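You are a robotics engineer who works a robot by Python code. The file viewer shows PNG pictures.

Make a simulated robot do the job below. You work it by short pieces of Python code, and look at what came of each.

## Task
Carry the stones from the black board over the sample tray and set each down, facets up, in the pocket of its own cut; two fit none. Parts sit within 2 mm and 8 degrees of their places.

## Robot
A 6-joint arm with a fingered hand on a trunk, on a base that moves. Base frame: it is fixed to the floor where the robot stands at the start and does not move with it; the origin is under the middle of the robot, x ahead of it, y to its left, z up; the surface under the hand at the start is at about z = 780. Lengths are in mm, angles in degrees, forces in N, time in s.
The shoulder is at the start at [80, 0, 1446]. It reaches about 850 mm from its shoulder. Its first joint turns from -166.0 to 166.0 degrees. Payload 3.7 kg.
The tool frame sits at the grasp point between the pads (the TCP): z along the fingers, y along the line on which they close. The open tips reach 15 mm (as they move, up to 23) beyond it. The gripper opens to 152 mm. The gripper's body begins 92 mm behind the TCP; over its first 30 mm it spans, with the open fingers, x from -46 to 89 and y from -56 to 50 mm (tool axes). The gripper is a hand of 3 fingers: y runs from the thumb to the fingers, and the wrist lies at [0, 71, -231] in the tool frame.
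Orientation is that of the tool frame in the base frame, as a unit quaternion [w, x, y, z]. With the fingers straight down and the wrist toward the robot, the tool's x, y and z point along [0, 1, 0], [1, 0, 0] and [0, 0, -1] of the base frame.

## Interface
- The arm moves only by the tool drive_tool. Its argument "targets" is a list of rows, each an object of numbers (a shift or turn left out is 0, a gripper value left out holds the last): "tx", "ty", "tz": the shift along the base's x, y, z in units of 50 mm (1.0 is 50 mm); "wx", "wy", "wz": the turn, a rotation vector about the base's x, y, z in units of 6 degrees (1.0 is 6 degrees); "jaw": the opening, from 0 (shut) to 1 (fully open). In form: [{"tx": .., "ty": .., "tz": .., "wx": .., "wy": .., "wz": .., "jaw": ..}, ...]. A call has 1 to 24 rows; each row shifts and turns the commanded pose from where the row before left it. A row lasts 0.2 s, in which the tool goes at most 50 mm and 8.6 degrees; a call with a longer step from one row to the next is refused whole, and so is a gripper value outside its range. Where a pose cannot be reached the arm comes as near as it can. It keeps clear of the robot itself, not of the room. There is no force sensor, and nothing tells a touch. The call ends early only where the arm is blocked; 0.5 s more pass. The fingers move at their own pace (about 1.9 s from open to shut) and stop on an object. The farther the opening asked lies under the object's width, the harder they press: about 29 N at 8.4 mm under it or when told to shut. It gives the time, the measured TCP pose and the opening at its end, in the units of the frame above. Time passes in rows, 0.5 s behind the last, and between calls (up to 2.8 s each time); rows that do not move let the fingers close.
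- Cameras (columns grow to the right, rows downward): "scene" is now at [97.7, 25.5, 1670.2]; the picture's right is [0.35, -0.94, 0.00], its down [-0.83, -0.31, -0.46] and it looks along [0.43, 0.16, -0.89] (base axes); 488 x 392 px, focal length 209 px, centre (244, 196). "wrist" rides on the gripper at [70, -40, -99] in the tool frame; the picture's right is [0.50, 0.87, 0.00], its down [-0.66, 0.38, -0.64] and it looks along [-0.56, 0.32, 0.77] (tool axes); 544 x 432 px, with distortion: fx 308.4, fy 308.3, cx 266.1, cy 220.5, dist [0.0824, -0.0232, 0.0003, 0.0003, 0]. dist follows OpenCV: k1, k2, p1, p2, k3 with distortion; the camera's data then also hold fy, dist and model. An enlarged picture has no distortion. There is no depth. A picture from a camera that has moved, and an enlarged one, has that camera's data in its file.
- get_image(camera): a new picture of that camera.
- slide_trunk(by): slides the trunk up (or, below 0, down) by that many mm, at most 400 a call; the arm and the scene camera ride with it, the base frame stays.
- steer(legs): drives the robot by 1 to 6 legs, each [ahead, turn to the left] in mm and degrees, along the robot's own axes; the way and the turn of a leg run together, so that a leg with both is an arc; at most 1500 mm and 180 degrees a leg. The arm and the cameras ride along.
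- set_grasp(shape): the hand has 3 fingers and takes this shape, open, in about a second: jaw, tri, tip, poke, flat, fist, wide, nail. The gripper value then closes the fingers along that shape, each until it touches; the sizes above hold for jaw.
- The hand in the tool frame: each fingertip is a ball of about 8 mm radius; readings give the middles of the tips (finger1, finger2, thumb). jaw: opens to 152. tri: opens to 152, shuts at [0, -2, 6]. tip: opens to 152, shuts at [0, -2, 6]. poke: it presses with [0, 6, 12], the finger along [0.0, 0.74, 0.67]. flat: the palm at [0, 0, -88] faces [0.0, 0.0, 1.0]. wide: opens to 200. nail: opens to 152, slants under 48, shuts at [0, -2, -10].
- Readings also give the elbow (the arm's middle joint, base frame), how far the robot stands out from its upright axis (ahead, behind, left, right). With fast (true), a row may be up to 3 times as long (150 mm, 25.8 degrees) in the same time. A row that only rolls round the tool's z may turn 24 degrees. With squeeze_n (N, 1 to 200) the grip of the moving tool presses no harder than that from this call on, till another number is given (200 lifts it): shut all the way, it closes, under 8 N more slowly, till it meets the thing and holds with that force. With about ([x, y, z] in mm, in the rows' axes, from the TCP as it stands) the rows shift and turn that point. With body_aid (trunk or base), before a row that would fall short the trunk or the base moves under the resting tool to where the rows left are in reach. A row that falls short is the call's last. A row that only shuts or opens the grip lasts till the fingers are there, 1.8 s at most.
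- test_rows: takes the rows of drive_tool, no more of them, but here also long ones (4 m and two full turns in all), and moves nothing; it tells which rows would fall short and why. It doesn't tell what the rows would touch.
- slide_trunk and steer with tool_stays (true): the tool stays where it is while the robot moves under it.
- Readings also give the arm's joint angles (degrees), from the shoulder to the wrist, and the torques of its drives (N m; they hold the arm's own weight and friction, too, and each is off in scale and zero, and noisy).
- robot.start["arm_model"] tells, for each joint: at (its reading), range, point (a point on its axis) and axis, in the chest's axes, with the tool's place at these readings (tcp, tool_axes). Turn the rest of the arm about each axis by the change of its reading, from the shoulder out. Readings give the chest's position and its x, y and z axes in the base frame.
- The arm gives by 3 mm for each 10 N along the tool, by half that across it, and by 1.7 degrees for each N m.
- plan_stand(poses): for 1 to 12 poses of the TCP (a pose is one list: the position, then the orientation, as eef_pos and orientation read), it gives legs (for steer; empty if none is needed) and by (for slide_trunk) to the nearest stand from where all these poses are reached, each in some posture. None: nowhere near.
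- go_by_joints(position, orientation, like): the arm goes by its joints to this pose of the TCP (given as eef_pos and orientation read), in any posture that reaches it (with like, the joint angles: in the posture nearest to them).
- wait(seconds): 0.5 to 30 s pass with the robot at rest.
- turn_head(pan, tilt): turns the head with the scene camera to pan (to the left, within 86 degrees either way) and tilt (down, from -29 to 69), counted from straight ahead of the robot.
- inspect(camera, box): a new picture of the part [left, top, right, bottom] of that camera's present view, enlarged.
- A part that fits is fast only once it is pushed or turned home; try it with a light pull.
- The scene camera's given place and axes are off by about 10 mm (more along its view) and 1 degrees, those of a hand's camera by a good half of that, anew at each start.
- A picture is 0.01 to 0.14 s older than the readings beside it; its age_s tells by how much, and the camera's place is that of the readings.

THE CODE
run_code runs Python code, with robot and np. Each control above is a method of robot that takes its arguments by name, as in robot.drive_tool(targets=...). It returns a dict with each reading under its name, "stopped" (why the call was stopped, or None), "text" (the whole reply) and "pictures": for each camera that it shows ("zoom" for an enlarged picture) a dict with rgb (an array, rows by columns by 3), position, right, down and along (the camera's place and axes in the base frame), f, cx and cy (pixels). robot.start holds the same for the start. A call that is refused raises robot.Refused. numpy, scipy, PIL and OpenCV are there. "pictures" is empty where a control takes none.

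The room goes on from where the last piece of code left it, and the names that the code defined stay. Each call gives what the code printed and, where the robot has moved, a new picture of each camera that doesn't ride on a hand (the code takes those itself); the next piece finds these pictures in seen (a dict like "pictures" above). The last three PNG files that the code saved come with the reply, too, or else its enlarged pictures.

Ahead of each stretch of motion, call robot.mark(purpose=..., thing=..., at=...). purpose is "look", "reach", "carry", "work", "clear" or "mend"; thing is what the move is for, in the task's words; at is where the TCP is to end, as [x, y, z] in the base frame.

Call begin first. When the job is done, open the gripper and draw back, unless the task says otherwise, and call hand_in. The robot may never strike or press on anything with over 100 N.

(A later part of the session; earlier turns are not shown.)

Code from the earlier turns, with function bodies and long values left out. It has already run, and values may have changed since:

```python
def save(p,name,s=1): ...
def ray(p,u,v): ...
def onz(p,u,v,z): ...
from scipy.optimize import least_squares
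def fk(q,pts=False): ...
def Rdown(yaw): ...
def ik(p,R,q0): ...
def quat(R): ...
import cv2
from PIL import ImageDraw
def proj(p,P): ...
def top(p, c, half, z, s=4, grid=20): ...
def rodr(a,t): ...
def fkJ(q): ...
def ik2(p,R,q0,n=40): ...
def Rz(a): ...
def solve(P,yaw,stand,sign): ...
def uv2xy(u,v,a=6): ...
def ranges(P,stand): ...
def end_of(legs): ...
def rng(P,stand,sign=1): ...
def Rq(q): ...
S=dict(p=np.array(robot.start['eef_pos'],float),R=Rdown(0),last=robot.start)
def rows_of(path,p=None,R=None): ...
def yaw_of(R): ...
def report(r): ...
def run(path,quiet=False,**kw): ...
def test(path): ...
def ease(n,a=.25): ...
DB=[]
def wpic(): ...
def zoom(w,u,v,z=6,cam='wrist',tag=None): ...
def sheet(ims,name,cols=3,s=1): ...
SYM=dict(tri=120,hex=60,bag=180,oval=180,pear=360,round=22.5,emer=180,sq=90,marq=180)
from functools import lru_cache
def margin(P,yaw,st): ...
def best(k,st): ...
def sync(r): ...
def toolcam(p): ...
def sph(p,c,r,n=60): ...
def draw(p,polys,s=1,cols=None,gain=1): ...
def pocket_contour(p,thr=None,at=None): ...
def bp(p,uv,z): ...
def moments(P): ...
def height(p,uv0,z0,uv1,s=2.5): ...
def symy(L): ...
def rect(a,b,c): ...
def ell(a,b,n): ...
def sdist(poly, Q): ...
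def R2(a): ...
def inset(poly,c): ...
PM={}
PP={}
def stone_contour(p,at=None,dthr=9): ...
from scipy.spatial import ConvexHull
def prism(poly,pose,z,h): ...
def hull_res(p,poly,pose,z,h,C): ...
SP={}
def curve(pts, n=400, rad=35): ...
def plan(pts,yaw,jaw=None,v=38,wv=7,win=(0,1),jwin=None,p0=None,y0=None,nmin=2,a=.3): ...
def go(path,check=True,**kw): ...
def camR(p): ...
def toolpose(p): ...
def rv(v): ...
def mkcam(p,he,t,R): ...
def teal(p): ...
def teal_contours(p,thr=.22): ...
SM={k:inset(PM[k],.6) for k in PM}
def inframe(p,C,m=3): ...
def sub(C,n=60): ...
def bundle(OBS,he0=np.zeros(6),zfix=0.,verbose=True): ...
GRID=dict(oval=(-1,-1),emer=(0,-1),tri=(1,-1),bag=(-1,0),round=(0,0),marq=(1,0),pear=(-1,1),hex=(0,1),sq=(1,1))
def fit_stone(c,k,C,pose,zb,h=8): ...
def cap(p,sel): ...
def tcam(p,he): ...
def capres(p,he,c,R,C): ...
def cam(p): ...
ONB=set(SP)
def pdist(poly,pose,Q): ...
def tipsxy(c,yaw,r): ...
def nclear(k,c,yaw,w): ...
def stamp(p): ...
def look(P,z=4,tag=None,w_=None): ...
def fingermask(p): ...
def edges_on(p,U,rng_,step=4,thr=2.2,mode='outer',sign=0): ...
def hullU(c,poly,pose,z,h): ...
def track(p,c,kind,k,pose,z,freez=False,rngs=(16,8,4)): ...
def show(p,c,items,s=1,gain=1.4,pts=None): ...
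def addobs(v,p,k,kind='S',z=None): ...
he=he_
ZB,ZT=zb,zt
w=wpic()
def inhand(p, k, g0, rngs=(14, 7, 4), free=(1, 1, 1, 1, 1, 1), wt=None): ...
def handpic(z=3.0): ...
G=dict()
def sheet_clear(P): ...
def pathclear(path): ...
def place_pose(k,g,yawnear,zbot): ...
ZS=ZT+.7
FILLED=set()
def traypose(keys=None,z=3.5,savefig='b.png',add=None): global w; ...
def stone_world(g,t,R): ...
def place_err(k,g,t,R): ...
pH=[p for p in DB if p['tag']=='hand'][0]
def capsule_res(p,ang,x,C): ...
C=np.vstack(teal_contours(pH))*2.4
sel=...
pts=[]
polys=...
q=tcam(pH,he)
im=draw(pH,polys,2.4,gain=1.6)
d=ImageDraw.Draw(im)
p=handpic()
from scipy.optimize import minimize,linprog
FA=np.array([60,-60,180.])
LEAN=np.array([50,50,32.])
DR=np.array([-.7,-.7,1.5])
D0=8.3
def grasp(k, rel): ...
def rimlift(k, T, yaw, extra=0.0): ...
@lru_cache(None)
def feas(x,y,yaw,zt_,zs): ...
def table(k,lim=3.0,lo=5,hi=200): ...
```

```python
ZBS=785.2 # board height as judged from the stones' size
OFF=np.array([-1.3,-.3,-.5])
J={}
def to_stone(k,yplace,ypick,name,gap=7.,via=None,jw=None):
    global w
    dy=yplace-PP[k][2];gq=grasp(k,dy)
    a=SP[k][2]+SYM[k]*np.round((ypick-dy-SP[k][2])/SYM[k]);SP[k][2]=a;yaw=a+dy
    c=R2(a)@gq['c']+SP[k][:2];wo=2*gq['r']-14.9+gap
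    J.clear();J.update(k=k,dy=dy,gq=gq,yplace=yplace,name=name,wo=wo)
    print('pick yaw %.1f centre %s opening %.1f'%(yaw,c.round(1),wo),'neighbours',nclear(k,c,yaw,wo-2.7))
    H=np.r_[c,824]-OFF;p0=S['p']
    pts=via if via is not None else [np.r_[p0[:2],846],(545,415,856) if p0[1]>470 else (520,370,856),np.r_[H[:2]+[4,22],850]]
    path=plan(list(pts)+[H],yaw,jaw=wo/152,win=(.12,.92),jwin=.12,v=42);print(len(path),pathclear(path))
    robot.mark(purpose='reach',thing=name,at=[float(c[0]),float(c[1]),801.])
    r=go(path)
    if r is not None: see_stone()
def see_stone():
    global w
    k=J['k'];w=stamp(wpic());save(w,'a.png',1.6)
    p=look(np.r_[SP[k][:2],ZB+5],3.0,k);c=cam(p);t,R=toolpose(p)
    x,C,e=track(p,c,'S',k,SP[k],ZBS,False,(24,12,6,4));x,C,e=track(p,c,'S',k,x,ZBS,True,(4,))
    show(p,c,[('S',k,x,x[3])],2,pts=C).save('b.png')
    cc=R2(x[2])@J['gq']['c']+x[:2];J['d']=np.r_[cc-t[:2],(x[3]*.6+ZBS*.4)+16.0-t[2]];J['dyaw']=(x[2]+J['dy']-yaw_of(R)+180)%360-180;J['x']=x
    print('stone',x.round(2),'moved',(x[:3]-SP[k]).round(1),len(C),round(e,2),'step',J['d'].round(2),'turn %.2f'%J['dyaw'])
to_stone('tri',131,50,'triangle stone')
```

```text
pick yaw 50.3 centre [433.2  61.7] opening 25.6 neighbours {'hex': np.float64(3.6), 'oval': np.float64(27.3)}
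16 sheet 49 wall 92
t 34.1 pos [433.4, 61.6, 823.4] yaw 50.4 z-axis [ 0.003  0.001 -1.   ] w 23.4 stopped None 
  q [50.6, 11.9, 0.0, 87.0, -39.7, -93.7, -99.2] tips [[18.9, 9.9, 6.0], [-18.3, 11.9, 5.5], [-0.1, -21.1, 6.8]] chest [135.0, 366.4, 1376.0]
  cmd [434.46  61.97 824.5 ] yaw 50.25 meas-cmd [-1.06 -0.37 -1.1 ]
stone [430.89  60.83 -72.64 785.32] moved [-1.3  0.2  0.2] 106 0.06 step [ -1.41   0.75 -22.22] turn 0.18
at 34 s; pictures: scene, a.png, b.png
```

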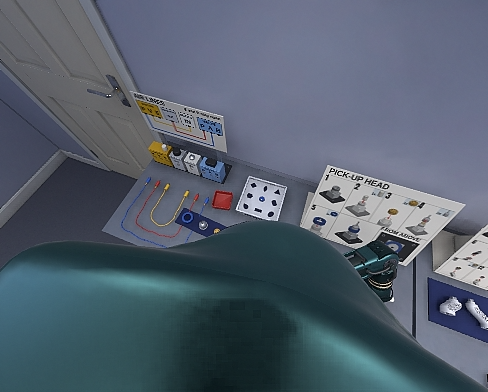

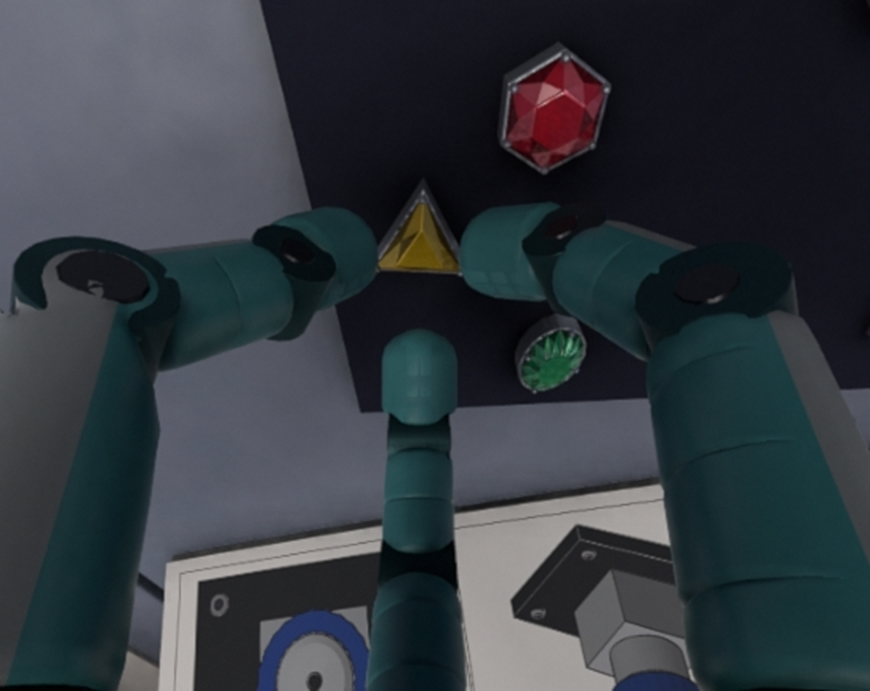

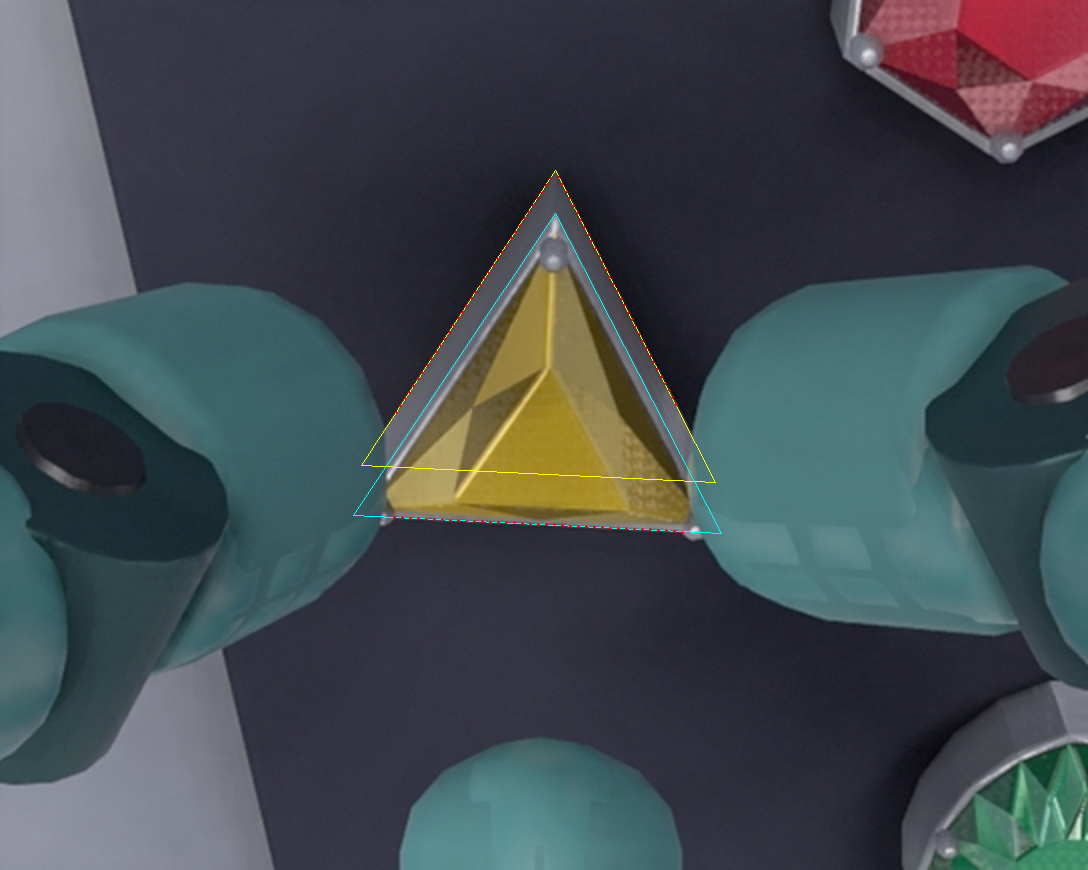

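```python
def girdle_edges(p,U,r_,sat_thr=.03):
    if '_s' not in p:
        a=cv2.GaussianBlur(np.asarray(p['rgb']).astype(np.float32),(0,0),.8);ch=a/(a.sum(2,keepdims=True)+15)
        q=dict(rgb=p['rgb']);q['_a']=np.repeat((np.linalg.norm(ch-np.array([.32,.32,.345]),axis=2)*400)[...,None],3,2).astype(np.float32);q['_m']=fingermask(p);p['_s']=q
    return edges_on(p['_s'],U,r_,step=3,thr=5,mode='max',sign=-1)
def grab(sq=6,dz=.2):
    k=J['k'];d=J['d']+[0,0,dz];yaw=S['yaw']+J['dyaw'];P=S['p']+d
    path=plan([np.r_[P[:2],S['p'][2]-7],P],yaw,v=8,win=(0,.5));R=Rdown(yaw)
    r=go(path+[(P,R,None),(P,R,0.0),(P,R,0.0),(P,R,0.0)],squeeze_n=sq,check=False);print(r['joint torques'])
    p=handpic();J['p0']=p
    g0=np.r_[-(R2(-J['dy'])@J['gq']['c']),-16.2,-J['dy'],0,0]
    g,n,e,im=inhand(p,k,g0,rngs=(20,10,5,3),wt=np.array([.02,.02,.8,.02,1.,1.]));print('planned',g0.round(2),'\nheld   ',g.round(2),n,round(e,2));im.save('a.png');G[k]=g
grab()
```

```text
t 36.4 pos [431.8, 61.7, 801.6] yaw 50.4 z-axis [ 0.004 -0.001 -1.   ] w 10.8 stopped None 
  q [50.7, 11.7, 0.0, 82.5, -39.7, -90.0, -96.2] tips [[12.9, 8.0, 6.1], [-12.7, 7.8, 6.3], [0.2, -14.0, 5.7]] chest [134.9, 366.6, 1376.0]
  cmd [433.05  62.71 802.48] yaw 50.43 meas-cmd [-1.25 -1.01 -0.88]
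[-0.79, 8.63, 0.15, 4.05, -0.62, 0.04, -0.01]
planned [-1.4600e+00  8.0000e-02 -1.6200e+01 -1.2313e+02  0.0000e+00  0.0000e+00] 
held    [  -0.59    0.18  -16.28 -122.03    0.28   -0.31] 69 0.06
at 36 s; pictures: scene, a.png
```

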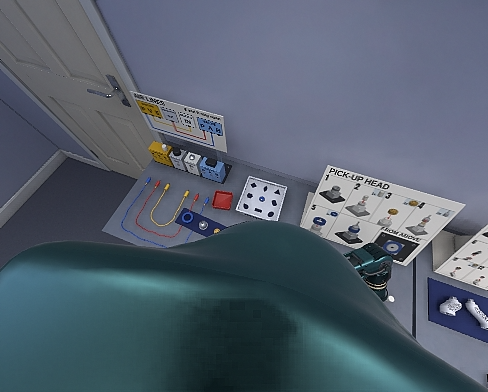

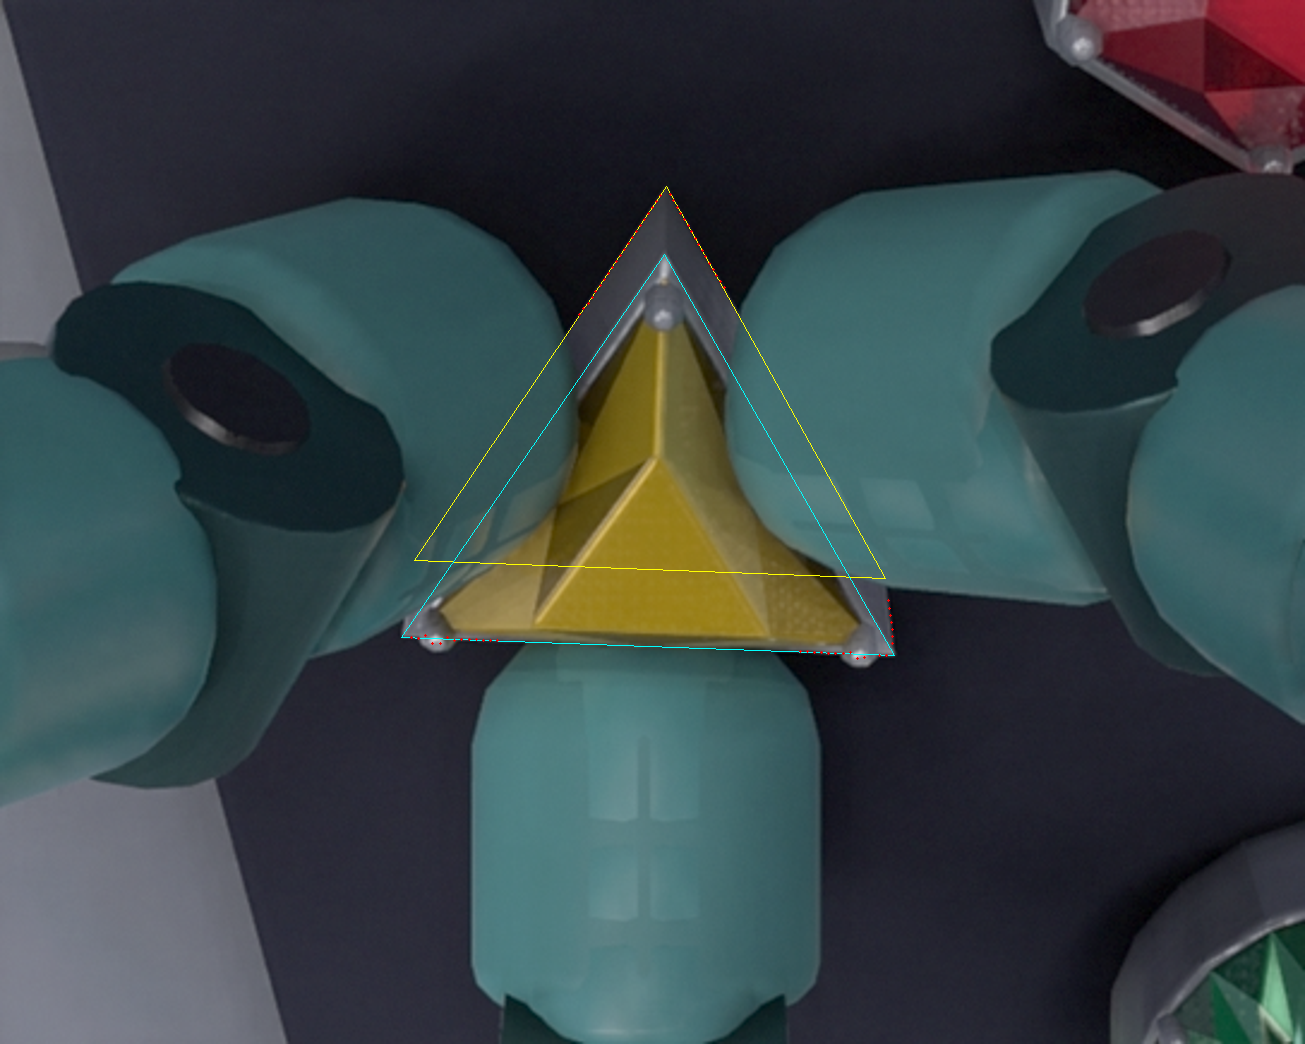

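```python
DR=np.array([-.45,-.45,.9])
def inhand2(p,k,g0,rngs=(9,5,3),wt=np.array([.5,.5,.5,.2,.4,.4]),gi=.62):
    # over the white tray: foot of the near walls plus the coloured girdle
    c=mkcam(p,he,np.zeros(3),Rdown(0));x=np.array(g0,float)
    def T(P,x): return (P@Rz(x[3]).T-[0,0,8])@rv([x[4],x[5],0]).T+[0,0,8]+x[:3]
    B=np.c_[SM[k],np.zeros(len(SM[k]))];Gd=np.c_[inset(SM[k],gi),np.full(len(B),8.05)]
    def HU(P,x): U=proj(c,T(P,x));return U[ConvexHull(U).vertices]
    for r_ in rngs:
        C1=edges_on(p,HU(B,x),r_,step=3,thr=4,mode='max')
        if len(C1): C1=C1[sdist(HU(B+[0,0,8],x),C1)>7]
        C2=girdle_edges(p,HU(Gd,x),r_) if k!='pear' else np.zeros((0,2))
        s=least_squares(lambda y:np.r_[sdist(HU(B,y),C1),sdist(HU(Gd,y),C2)*.7,(y-g0)*wt],x,loss='cauchy',f_scale=max(.6,r_/7));x=s.x
    im=draw(p,[HU(B,x),HU(B+[0,0,8],x)],2,[(255,255,0),(0,255,255)],1.3);d=ImageDraw.Draw(im)
    for u,v in np.vstack([C1,C2])*2:d.ellipse([u-1,v-1,u+1,v+1],fill=(255,0,0))
    return x,(len(C1),len(C2)),im
def carry(hover=14,via=None,keys=None):
    k=J['k'];P,yaw=place_pose(k,G[k],J['yplace'],ZS+hover);H=P-OFF;p0=S['p']
    lift=[(p0+[0,0,z],S['R'],None) for z in(4,11,21)]
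    pts=via if via is not None else [np.r_[p0[:2]+[4,10],852],(520,370,856) if P[1]<470 else (545,415,856),np.r_[H[:2],852]]
    path=lift+plan(list(pts)+[H],yaw,win=(.08,.88),p0=lift[-1][0],v=40);print(len(path),'yaw %.1f'%yaw,pathclear(path))
    robot.mark(purpose='carry',thing=J['name'],at=[float(P[0]),float(P[1]),float(ZS+17.3)])
    r=go(path)
    if r is not None: see_pocket(keys)
def see_pocket(keys=None,fig=True):
    k=J['k'];t,R=traypose(keys=keys,savefig='b.png' if fig else None)
    if fig: save(w,'a.png',1.6)
    p=handpic();ref,n0,_=inhand2(J['p0'],k,G[k]);g,n,im=inhand2(p,k,ref);g=G[k]+(g-ref)
    print('change in grip',(g-G[k]).round(2),n0,n)
    c=mkcam(p,he,t,R);U=proj(c,prism(PM[k],PP[k],ZT,0)[0])*2;ImageDraw.Draw(im).line([tuple(u) for u in np.vstack([U,U[:1]])],fill=(255,0,255));im.save('c.png')
    place_err(k,G[k],t,R);J['e']=place_err(k,g,t,R);J['g']=g;J['t']=t;J['R']=R;print('tcp over surface %.2f'%(t[2]-ZS))
carry()
```

```text
22 yaw 129.9 sheet 30 wall 30
t 41.2 pos [679.2, 453.4, 825.9] yaw 129.9 z-axis [-0.003 -0.003 -1.   ] w 10.8 stopped None 
  q [-11.6, 25.3, 0.0, 66.7, -37.6, -77.9, -108.7] tips [[12.9, 8.0, 6.1], [-12.7, 7.8, 6.3], [0.2, -14.0, 5.7]] chest [135.1, 366.6, 1376.0]
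  cmd [680.2  453.21 825.8 ] yaw 129.90 meas-cmd [-1.    0.19  0.1 ]
tray fit [ 0.4   0.8   0.29  0.02  0.04 -0.05] {'oval': 66, 'emer': 185, 'tri': 58, 'bag': 70, 'marq': 79, 'pear': 33, 'hex': 0, 'sq': 59} res 0.11
change in grip [-0.1   0.02 -0.19 -0.06  1.66  0.36] (36, 41) (38, 40)
stone-pocket: dx 0.06 dy 1.21, bottom over surface 14.70, turn needed 0.10 tilt [-0.2  -0.13]
stone-pocket: dx 0.10 dy 1.12, bottom over surface 14.51, turn needed 0.16 tilt [-0.2  -0.13]
tcp over surface 30.99
at 41 s; pictures: scene, b.png, a.png, c.png
```

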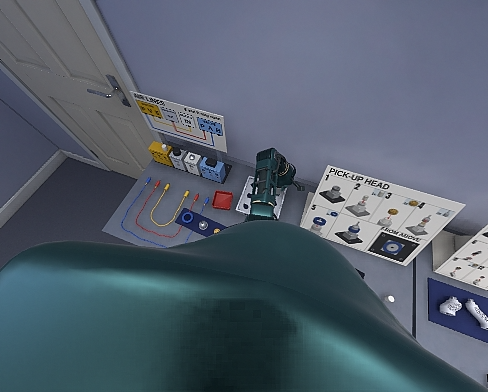

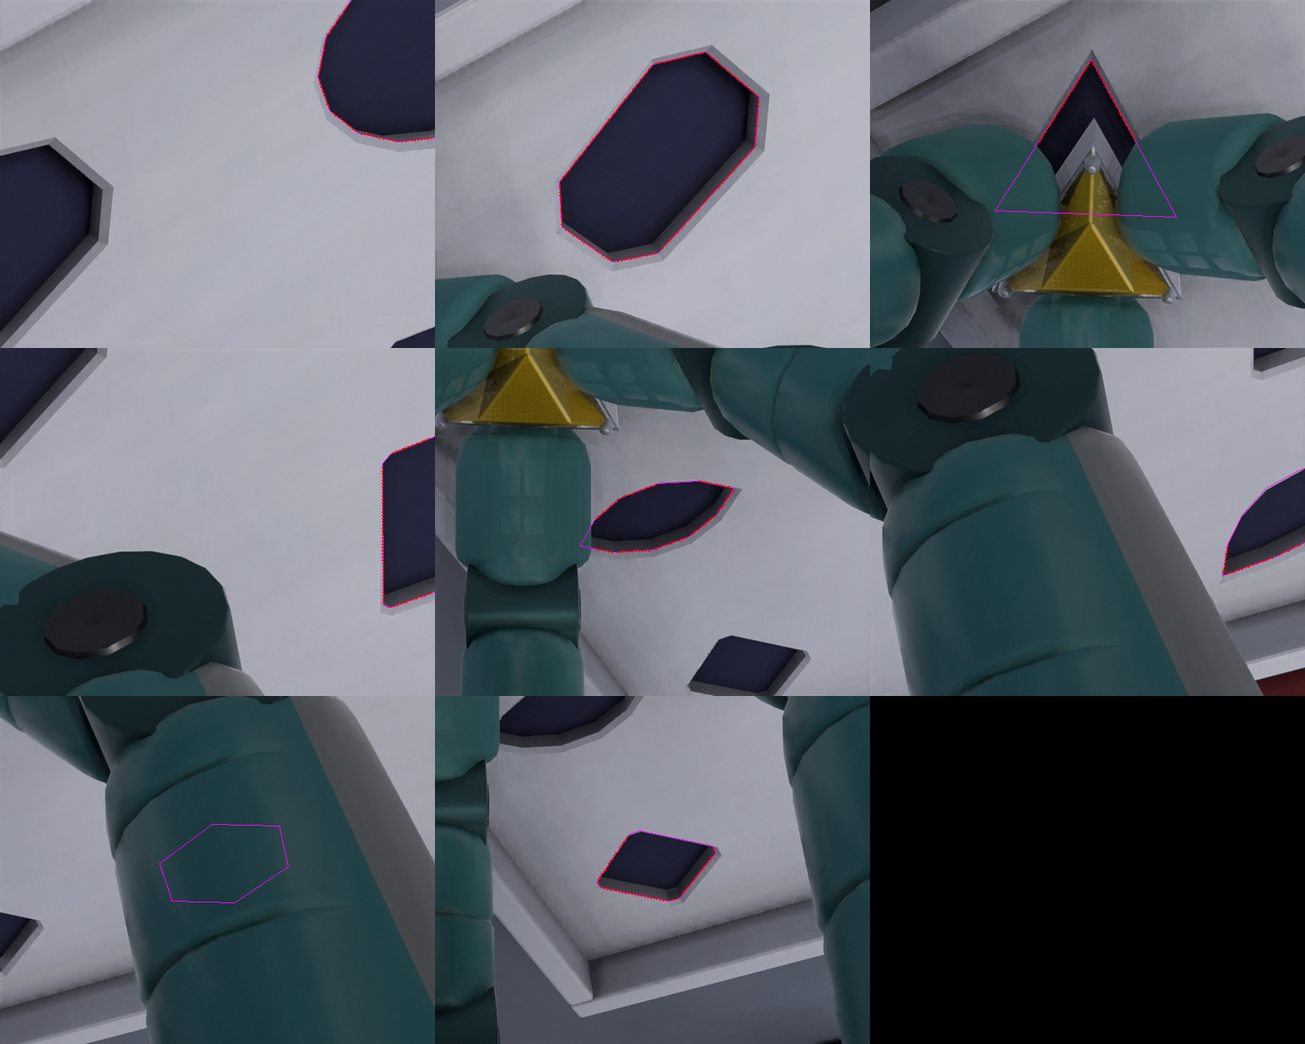

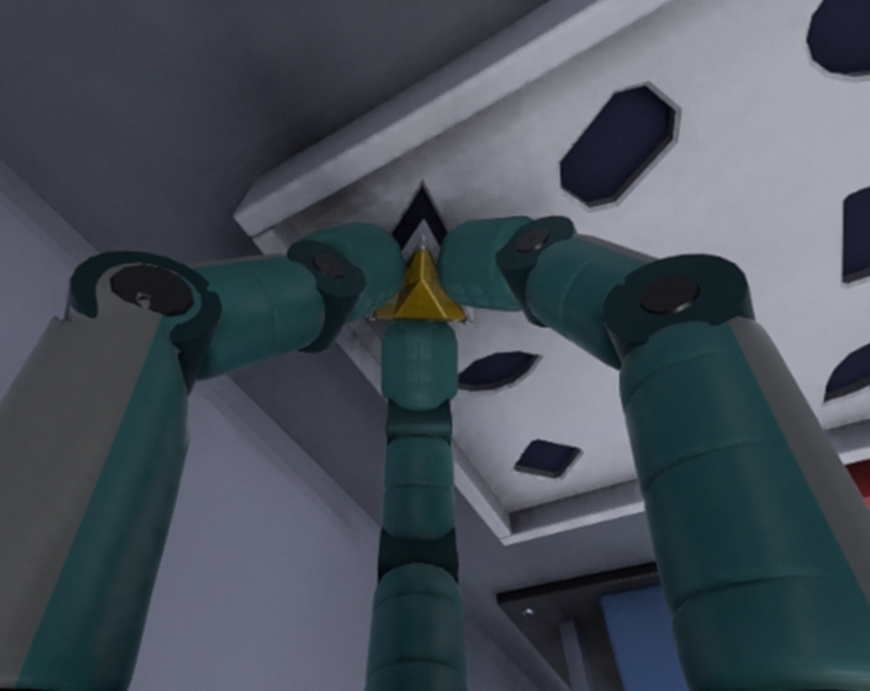

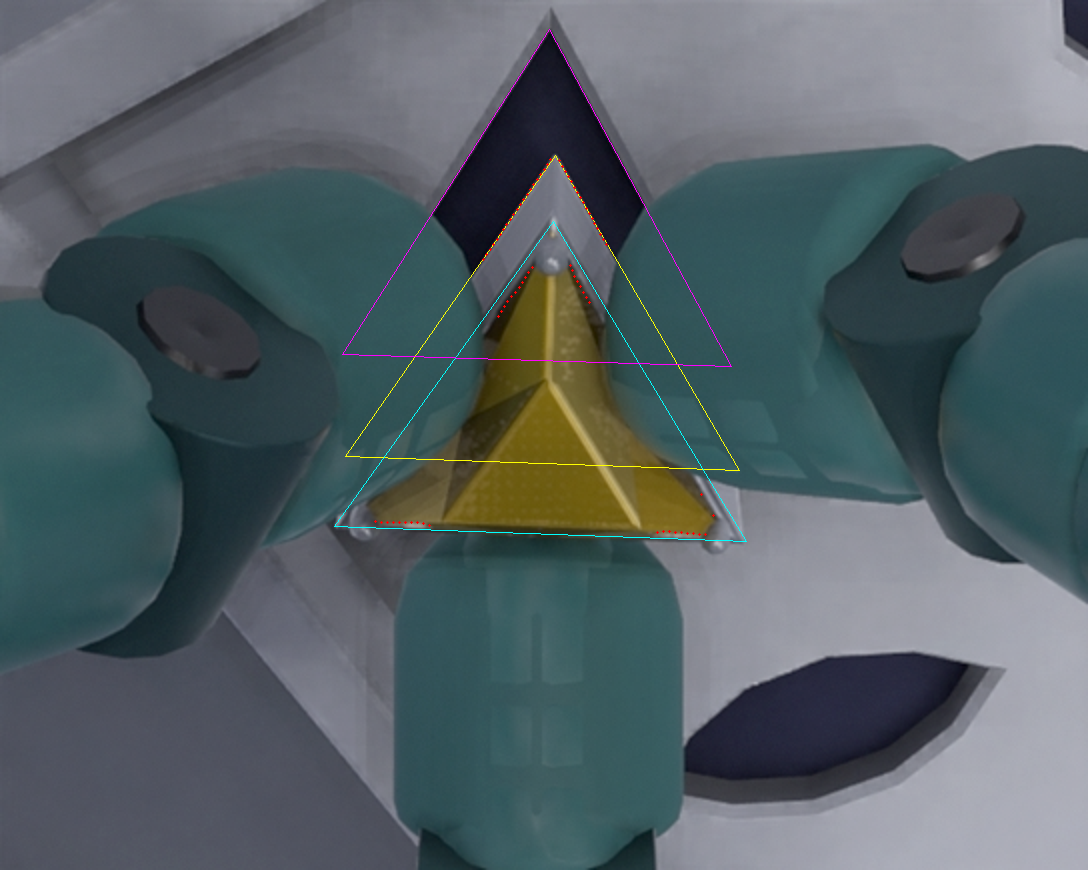

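```python
def lower(h=17.5,keys=None):
    dxy,hz,da=J['e'];dz=-(J['t'][2]-ZS-h);P=S['p']+np.r_[dxy,dz]
    pts=[np.r_[P[:2],S['p'][2]+dz*.45],P] if dz<-4 else [P]
    r=go(plan(pts,S['yaw']+da,v=5,win=(0,.5)),check=False);print(r['joint torques'])
    see_pocket(keys,fig=False)
lower()
```

```text
t 42.2 pos [678.5, 452.0, 812.9] yaw 129.9 z-axis [-0.004 -0.001 -1.   ] w 10.8 stopped None 
  q [-11.5, 25.6, 0.0, 63.4, -38.0, -75.2, -106.9] tips [[12.9, 8.0, 6.1], [-12.7, 7.8, 6.3], [0.4, -13.5, 5.8]] chest [135.0, 366.7, 1376.0]
  cmd [680.1  452.09 812.32] yaw 130.06 meas-cmd [-1.6  -0.09  0.58]
[-0.63, 11.06, 0.1, 4.27, -0.56, 0.03, -0.04]
tray fit [ 0.64  0.62  0.09 -0.06  0.05 -0.01] {'emer': 198, 'tri': 39, 'marq': 81, 'hex': 0, 'sq': 61} res 0.1
change in grip [-0.01  0.   -0.28  0.02  1.31  0.4 ] (36, 41) (36, 37)
stone-pocket: dx 0.42 dy -0.10, bottom over surface 1.45, turn needed 0.06 tilt [-0.22 -0.14]
stone-pocket: dx 0.43 dy -0.11, bottom over surface 1.17, turn needed 0.03 tilt [-0.22 -0.14]
tcp over surface 17.73
at 42 s; pictures: scene, c.png
```

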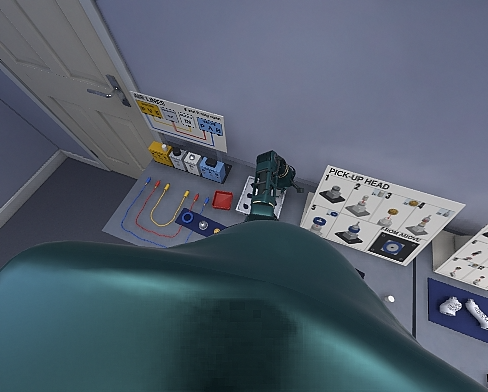

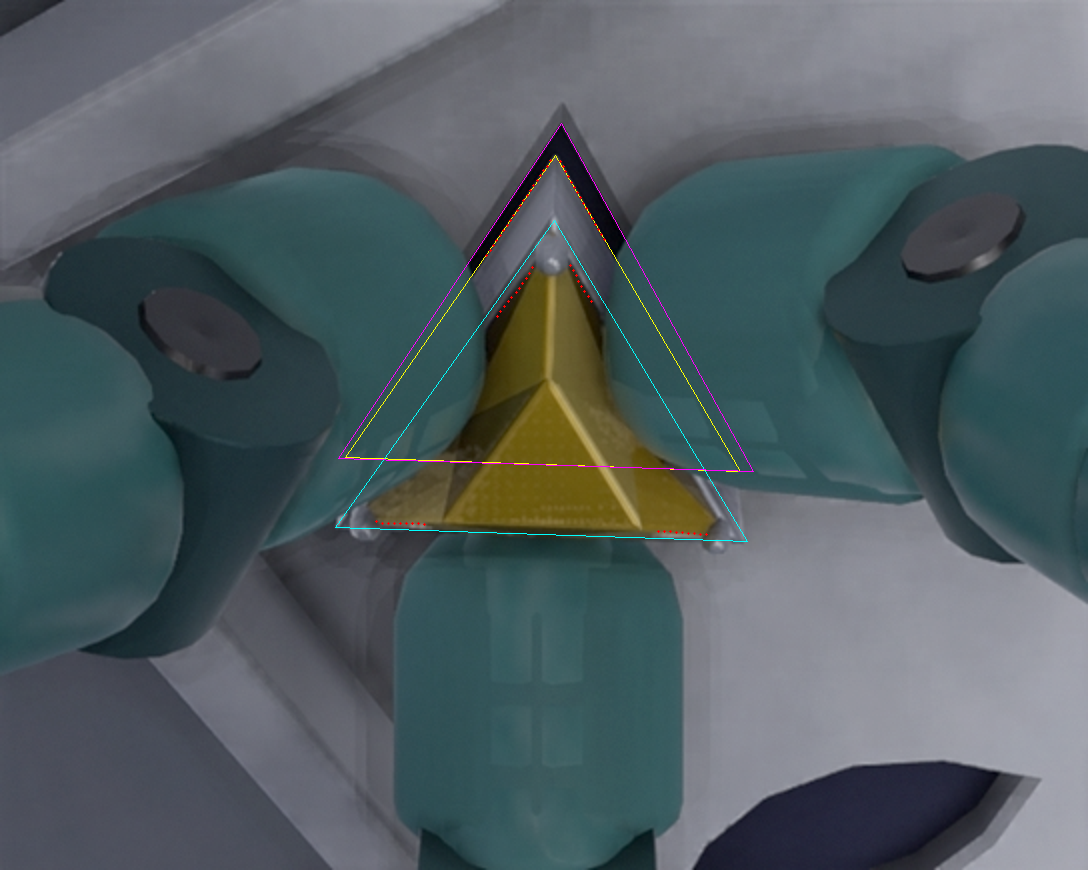

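```python
def seat(k,t,R,name='a.png',z=3.6):
    u,v=proj(mkcam(w,he,t,R),np.r_[PP[k][:2],ZS+1]);p=zoom(w,u,v,z,tag='seat'+k);c=mkcam(p,he,t,R)
    b,tp=prism(SM[k],PP[k],ZS-4,8)
    sheet([draw(p,[proj(c,tp)],1.5,[(0,255,255)],1.3),draw(p,[],1.5,gain=1.3)],name,2)
def release(add=7.,up=0.,keys=None):
    k=J['k'];robot.mark(purpose='clear',thing=J['name'],at=[float(PP[k][0]),float(PP[k][1]),845.])
    P=S['p'].copy();Rr=S['R'];wo=S['last']['grip_width']+add
    r=go([(P,Rr,wo/152),(P+[0,0,up*.5],Rr,None),(P+[0,0,up],Rr,None)],check=False);print(r['joint torques'])
    FILLED.add(k);ONB.discard(k)
    t,R=traypose(keys=keys,savefig=None);print('tcp over surface %.2f'%(t[2]-ZS));seat(k,t,R)
release(7.5,1.5)
```

```text
t 43.9 pos [678.8, 452.1, 814.2] yaw 129.9 z-axis [-0.004 -0.001 -1.   ] w 18.0 stopped None 
  q [-11.5, 25.5, 0.0, 63.8, -38.0, -75.5, -107.1] tips [[15.7, 8.6, 7.2], [-14.7, 9.2, 6.0], [-0.5, -17.4, 6.0]] chest [135.0, 366.6, 1376.0]
  cmd [680.1  452.09 813.82] yaw 130.06 meas-cmd [-1.3   0.01  0.38]
[-0.72, 11.59, 0.1, 3.95, -0.61, 0.18, -0.01]
tray fit [ 0.61  0.75 -0.41 -0.04  0.06 -0.01] {'emer': 169, 'marq': 81, 'hex': 0, 'sq': 61} res 0.09
tcp over surface 18.82
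at 44 s; pictures: scene, a.png
```

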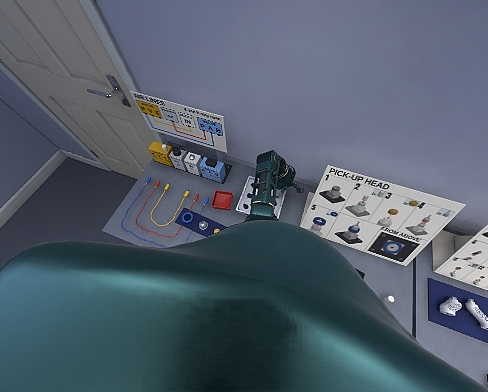

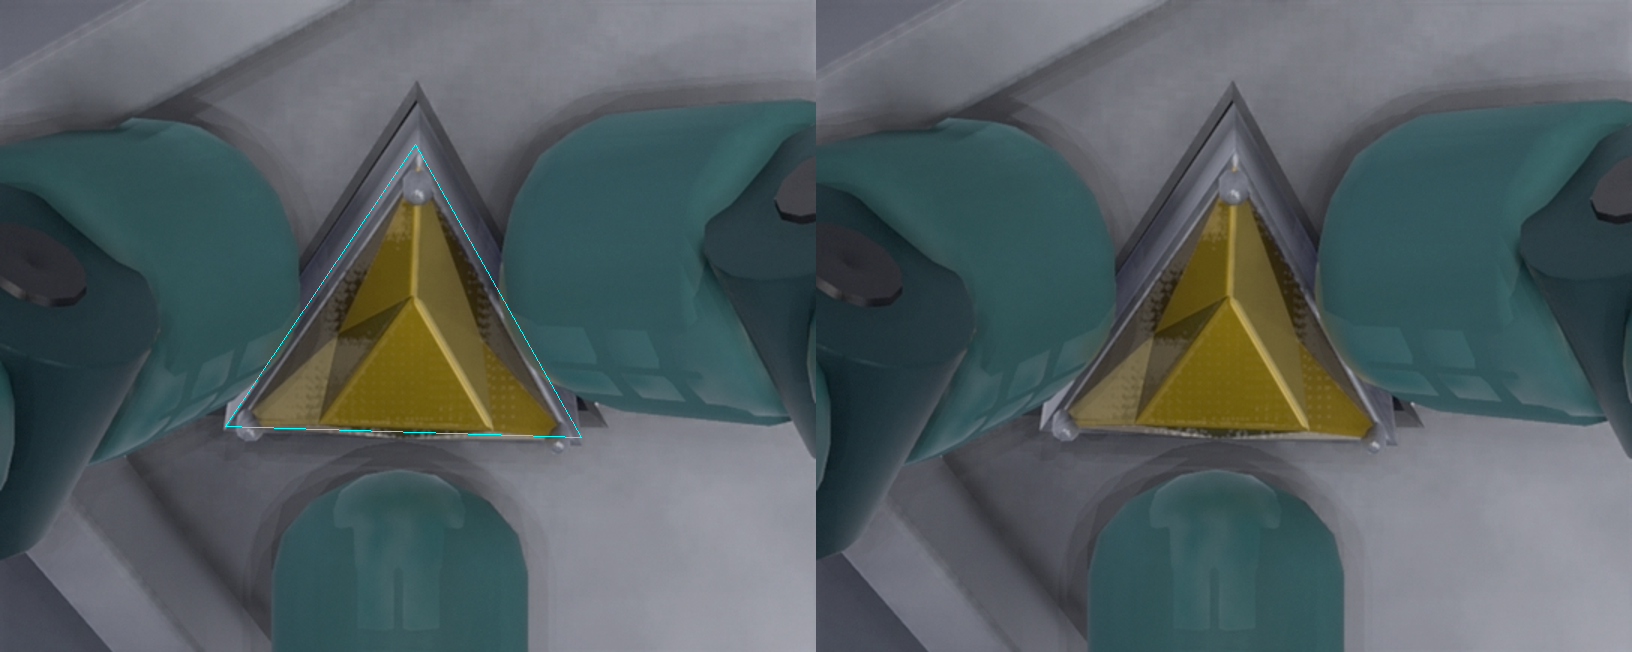

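```python
def stonepts(j,pose,z0=0):
    P=np.vstack([SM[j]+(np.roll(SM[j],-1,0)-SM[j])*f for f in np.arange(0,1,.1)])
    return np.vstack([np.c_[(P*s_)@R2(pose[2]).T+pose[:2],np.full(len(P),z0+z)] for s_,z in((1,8),(.9,9.3),(.55,12.3))])
def nclear(k,c,yaw,w_,poses=None,z0=0):
    out={};r=w_/2+11;l=np.linspace(0,30,31)
    ax=np.vstack([np.c_[c+((r+DR[i])+l*np.sin(np.radians(LEAN[i])))[:,None]*R2(yaw+FA[i])[:,0],10.3+l*np.cos(np.radians(LEAN[i]))] for i in range(3)])
    for j,pose in (poses or {j:SP[j] for j in ONB}).items():
        if j!=k and np.linalg.norm(pose[:2]-c)<75: out[j]=round(float(np.linalg.norm(stonepts(j,pose,z0)[:,None]-ax,axis=2).min()-10.9),1)
    return out
to_stone('hex',98,49,'hexagon stone')
```

```text
pick yaw 49.1 centre [404.4  98.7] opening 35.7 neighbours {'bag': 10.5}
19 sheet 28 wall 31
t 48.1 pos [402.9, 98.5, 824.0] yaw 49.0 z-axis [-0.002  0.005 -1.   ] w 34.0 stopped None 
  q [49.4, 4.3, 0.0, 97.2, -40.3, -97.4, -99.4] tips [[22.6, 13.1, 7.0], [-23.2, 13.0, 6.2], [-0.2, -25.9, 5.9]] chest [135.0, 366.4, 1376.0]
  cmd [405.65  98.98 824.5 ] yaw 49.10 meas-cmd [-2.75 -0.48 -0.5 ]
stone [402.81  97.98 -10.85 785.78] moved [-1. -0.  0.] 124 0.11 step [ -0.51   0.14 -23.14] turn 0.06
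at 48 s; pictures: scene, a.png, b.png
```

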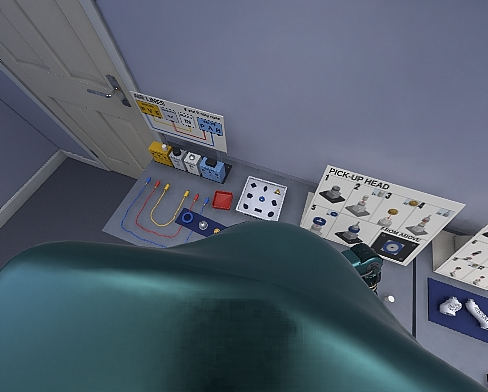

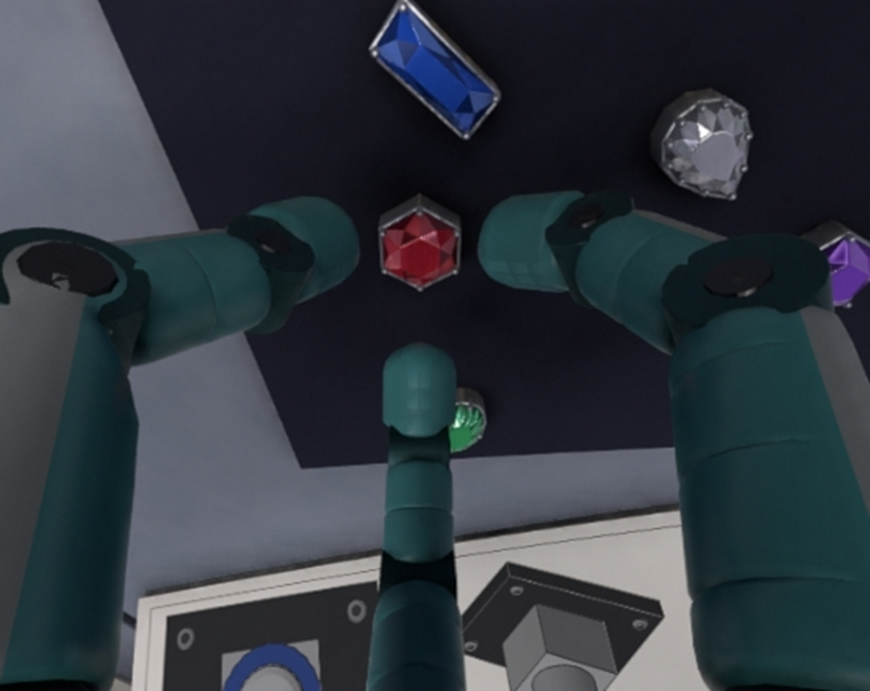

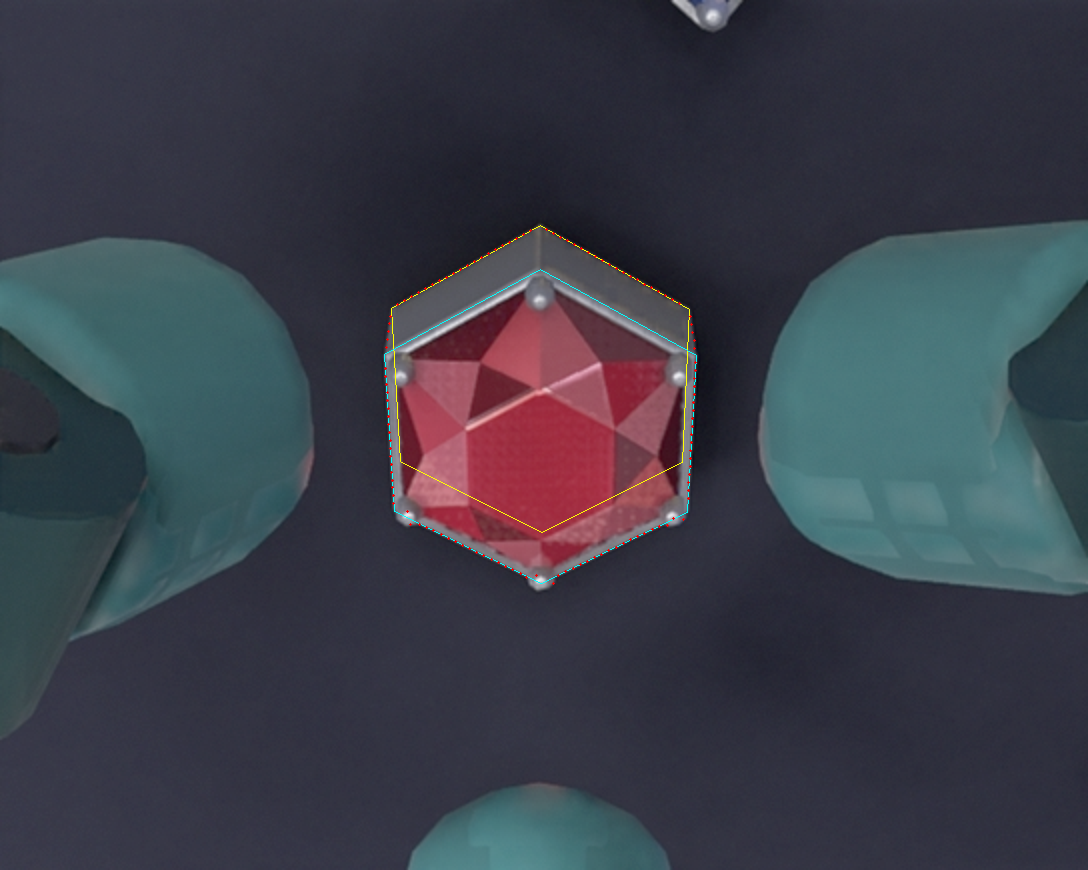

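```python
grab()
```

```text
t 50.6 pos [403.7, 100.1, 800.4] yaw 49.0 z-axis [-0.001  0.003 -1.   ] w 21.8 stopped None 
  q [49.4, 4.2, 0.0, 92.3, -40.1, -93.5, -96.1] tips [[16.4, 10.0, 6.0], [-17.4, 10.3, 6.2], [-0.1, -19.2, 5.7]] chest [134.9, 366.5, 1376.0]
  cmd [405.14  99.12 801.56] yaw 49.17 meas-cmd [-1.44  0.98 -1.16]
[-0.76, 6.94, 0.12, 4.07, -0.62, 0.04, -0.01]
planned [ -0.88   0.   -16.2  -59.97   0.     0.  ] 
held    [ -0.65   0.65 -15.72 -59.72  -0.19  -1.15] 111 0.12
at 51 s; pictures: scene, a.png
```

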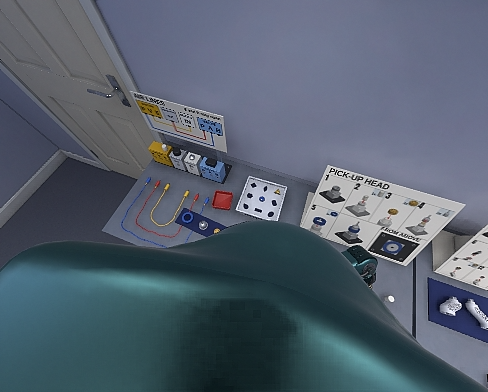

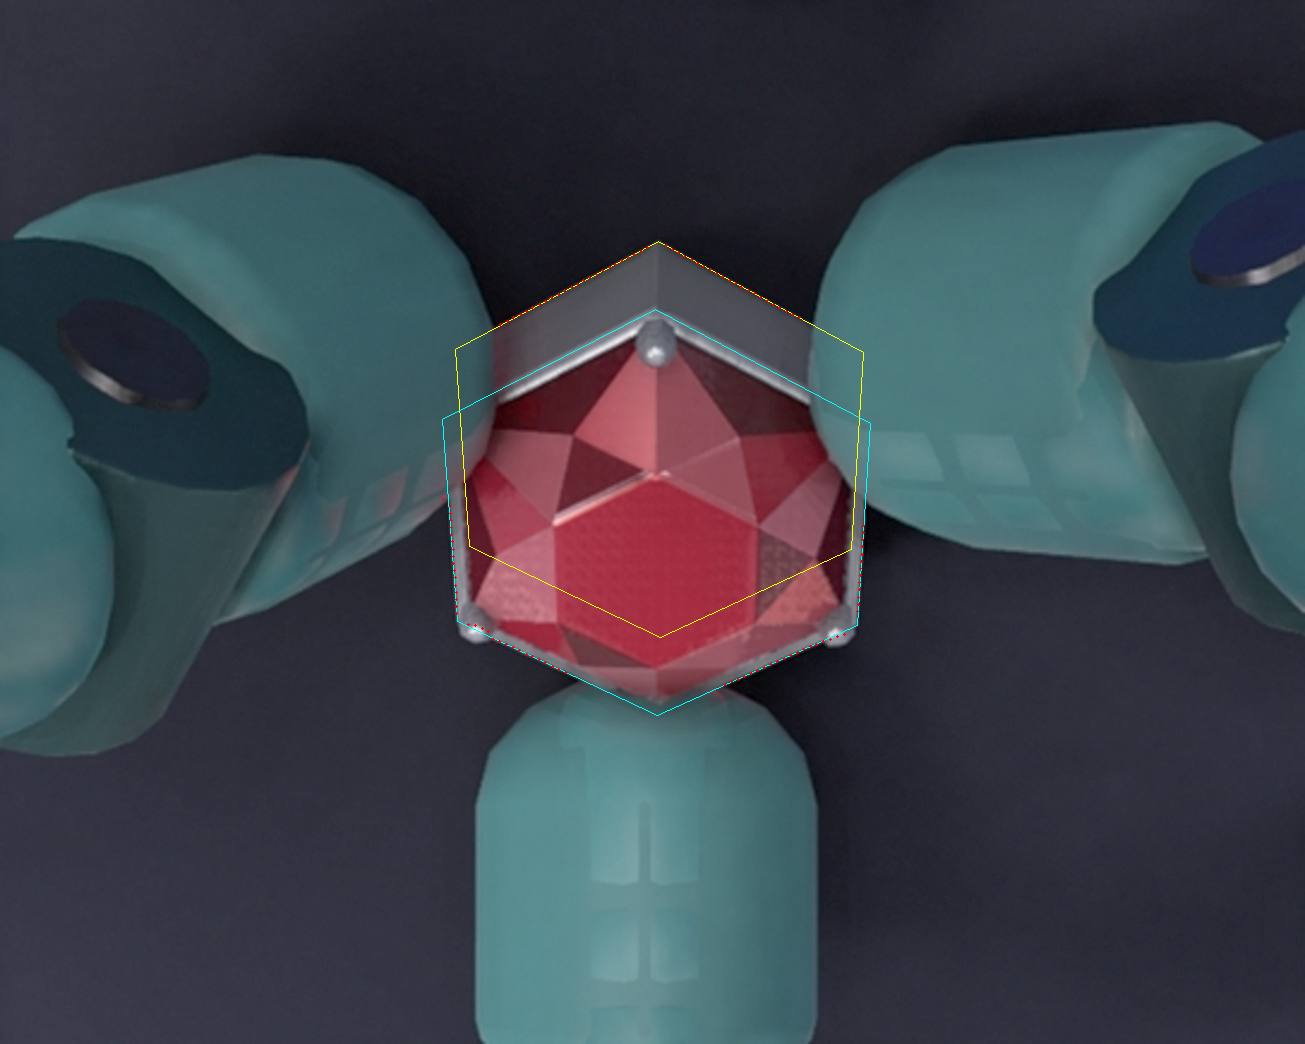

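```python
carry()
```

```text
21 yaw 97.7 sheet 54 wall 81
would fall short: row 12, 13, 14 (row 12: joint 5 at its end (1 is at the shoulder); short by 29.0 mm and 3.0 degrees; another posture of the arm reaches the last pose; with body_aid the robot looks for a place from which the rows are in reach)
fingertips at the last pose, as now bent (base frame): [[591.0, 564.0, 820.0], [624.0, 569.0, 820.0], [611.0, 538.0, 819.0]]
at 51 s; pictures: scene
```

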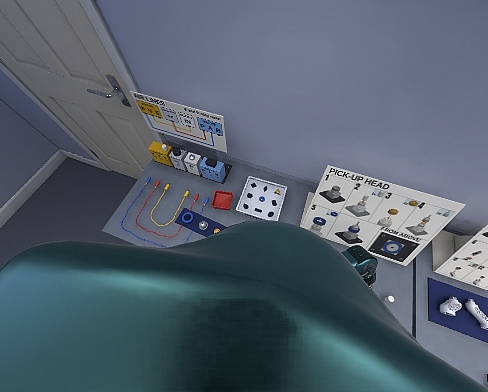

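```python
def jmargin(path):
    L=S['last'];q=np.array(L['joint angles']);ch=np.array(L['chest position']);h=np.degrees(np.arctan2(L['chest axes'][0][1],L['chest axes'][0][0]));m=99
    for it in path:
        q,e=ik2(Rz(-h)@(it[0]+OFF-ch),Rz(-h)@it[1],q)
        m=min(m,q[5]+115,q[6]+172,q[3]-8,147-q[3],-e if e>1 else 99)
    return m
def bestplan(pre,pts,yaw,**kw):
    c=[]
    for win in[(.08,.88),(.05,.7),(.05,.55),(.3,.92),(.45,.95),(.2,.7)]:
        path=pre+plan(pts,yaw,win=win,**kw);m=jmargin(path);c.append((min(m,6)-.1*len(path),m,win,path))
    _,m,win,path=max(c,key=lambda t:t[0]);print('rows',len(path),'joint margin %.0f'%m,win,pathclear(path));return path
def carry(hover=14,via=None,keys=None):
    k=J['k'];P,yaw=place_pose(k,G[k],J['yplace'],ZS+hover);H=P-OFF;p0=S['p']
    lift=[(p0+[0,0,z],S['R'],None) for z in(4,11,21)]
    pts=via if via is not None else [np.r_[p0[:2]+[4,10],848],(520,370,850) if P[1]<470 else (545,415,850),np.r_[H[:2],848]]
    path=bestplan(lift,list(pts)+[H],yaw,p0=lift[-1][0],v=40);print('yaw %.1f'%yaw)
    robot.mark(purpose='carry',thing=J['name'],at=[float(P[0]),float(P[1]),float(ZS+17.3)])
    r=go(path)
    if r is not None: see_pocket(keys)
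def to_stone(k,yplace,ypick,name,gap=7.,via=None):
    dy=yplace-PP[k][2];gq=grasp(k,dy)
    a=SP[k][2]+SYM[k]*np.round((ypick-dy-SP[k][2])/SYM[k]);SP[k][2]=a;yaw=a+dy
    c=R2(a)@gq['c']+SP[k][:2];wo=2*gq['r']-14.9+gap
    J.clear();J.update(k=k,dy=dy,gq=gq,yplace=yplace,name=name,wo=wo)
    print('pick yaw %.1f centre %s opening %.1f'%(yaw,c.round(1),wo),'neighbours',nclear(k,c,yaw,wo-2.7))
    H=np.r_[c,824]-OFF;p0=S['p'];lift=[(p0+[0,0,z],S['R'],None) for z in(4,12)]
    pts=via if via is not None else [np.r_[p0[:2],848],(545,415,850) if p0[1]>470 else (520,370,850),np.r_[H[:2]+[4,18],846]]
    path=bestplan(lift,list(pts)+[H],yaw,p0=lift[-1][0],jaw=wo/152,jwin=.12,v=42)
    robot.mark(purpose='reach',thing=name,at=[float(c[0]),float(c[1]),801.])
    r=go(path)
    if r is not None: see_stone()
carry()
```

```text
rows 20 joint margin 4 (0.05, 0.7) sheet 53 wall 81
yaw 97.7
t 55.8 pos [609.7, 556.9, 824.7] yaw 97.7 z-axis [ 0.002  0.002 -1.   ] w 21.8 stopped None 
  q [-27.1, 29.7, 0.0, 59.1, -36.9, -105.0, -69.1] tips [[16.4, 10.0, 6.0], [-17.4, 10.3, 6.2], [-0.1, -19.2, 5.7]] chest [135.0, 366.7, 1376.0]
  cmd [610.17 556.65 825.23] yaw 97.75 meas-cmd [-0.47  0.25 -0.53]
tray fit [ 0.41  0.76  0.09 -0.17 -0.03  0.06] {'marq': 0, 'pear': 142, 'hex': 62, 'sq': 103} res 0.12
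change in grip [-0.1   0.01  0.03 -0.02  0.42 -0.25] (46, 100) (45, 99)
stone-pocket: dx 1.70 dy 1.18, bottom over surface 14.72, turn needed 0.00 tilt [ 0.17 -0.08]
stone-pocket: dx 1.70 dy 1.08, bottom over surface 14.75, turn needed 0.02 tilt [ 0.17 -0.08]
tcp over surface 30.44
at 56 s; pictures: scene, b.png, a.png, c.png
```

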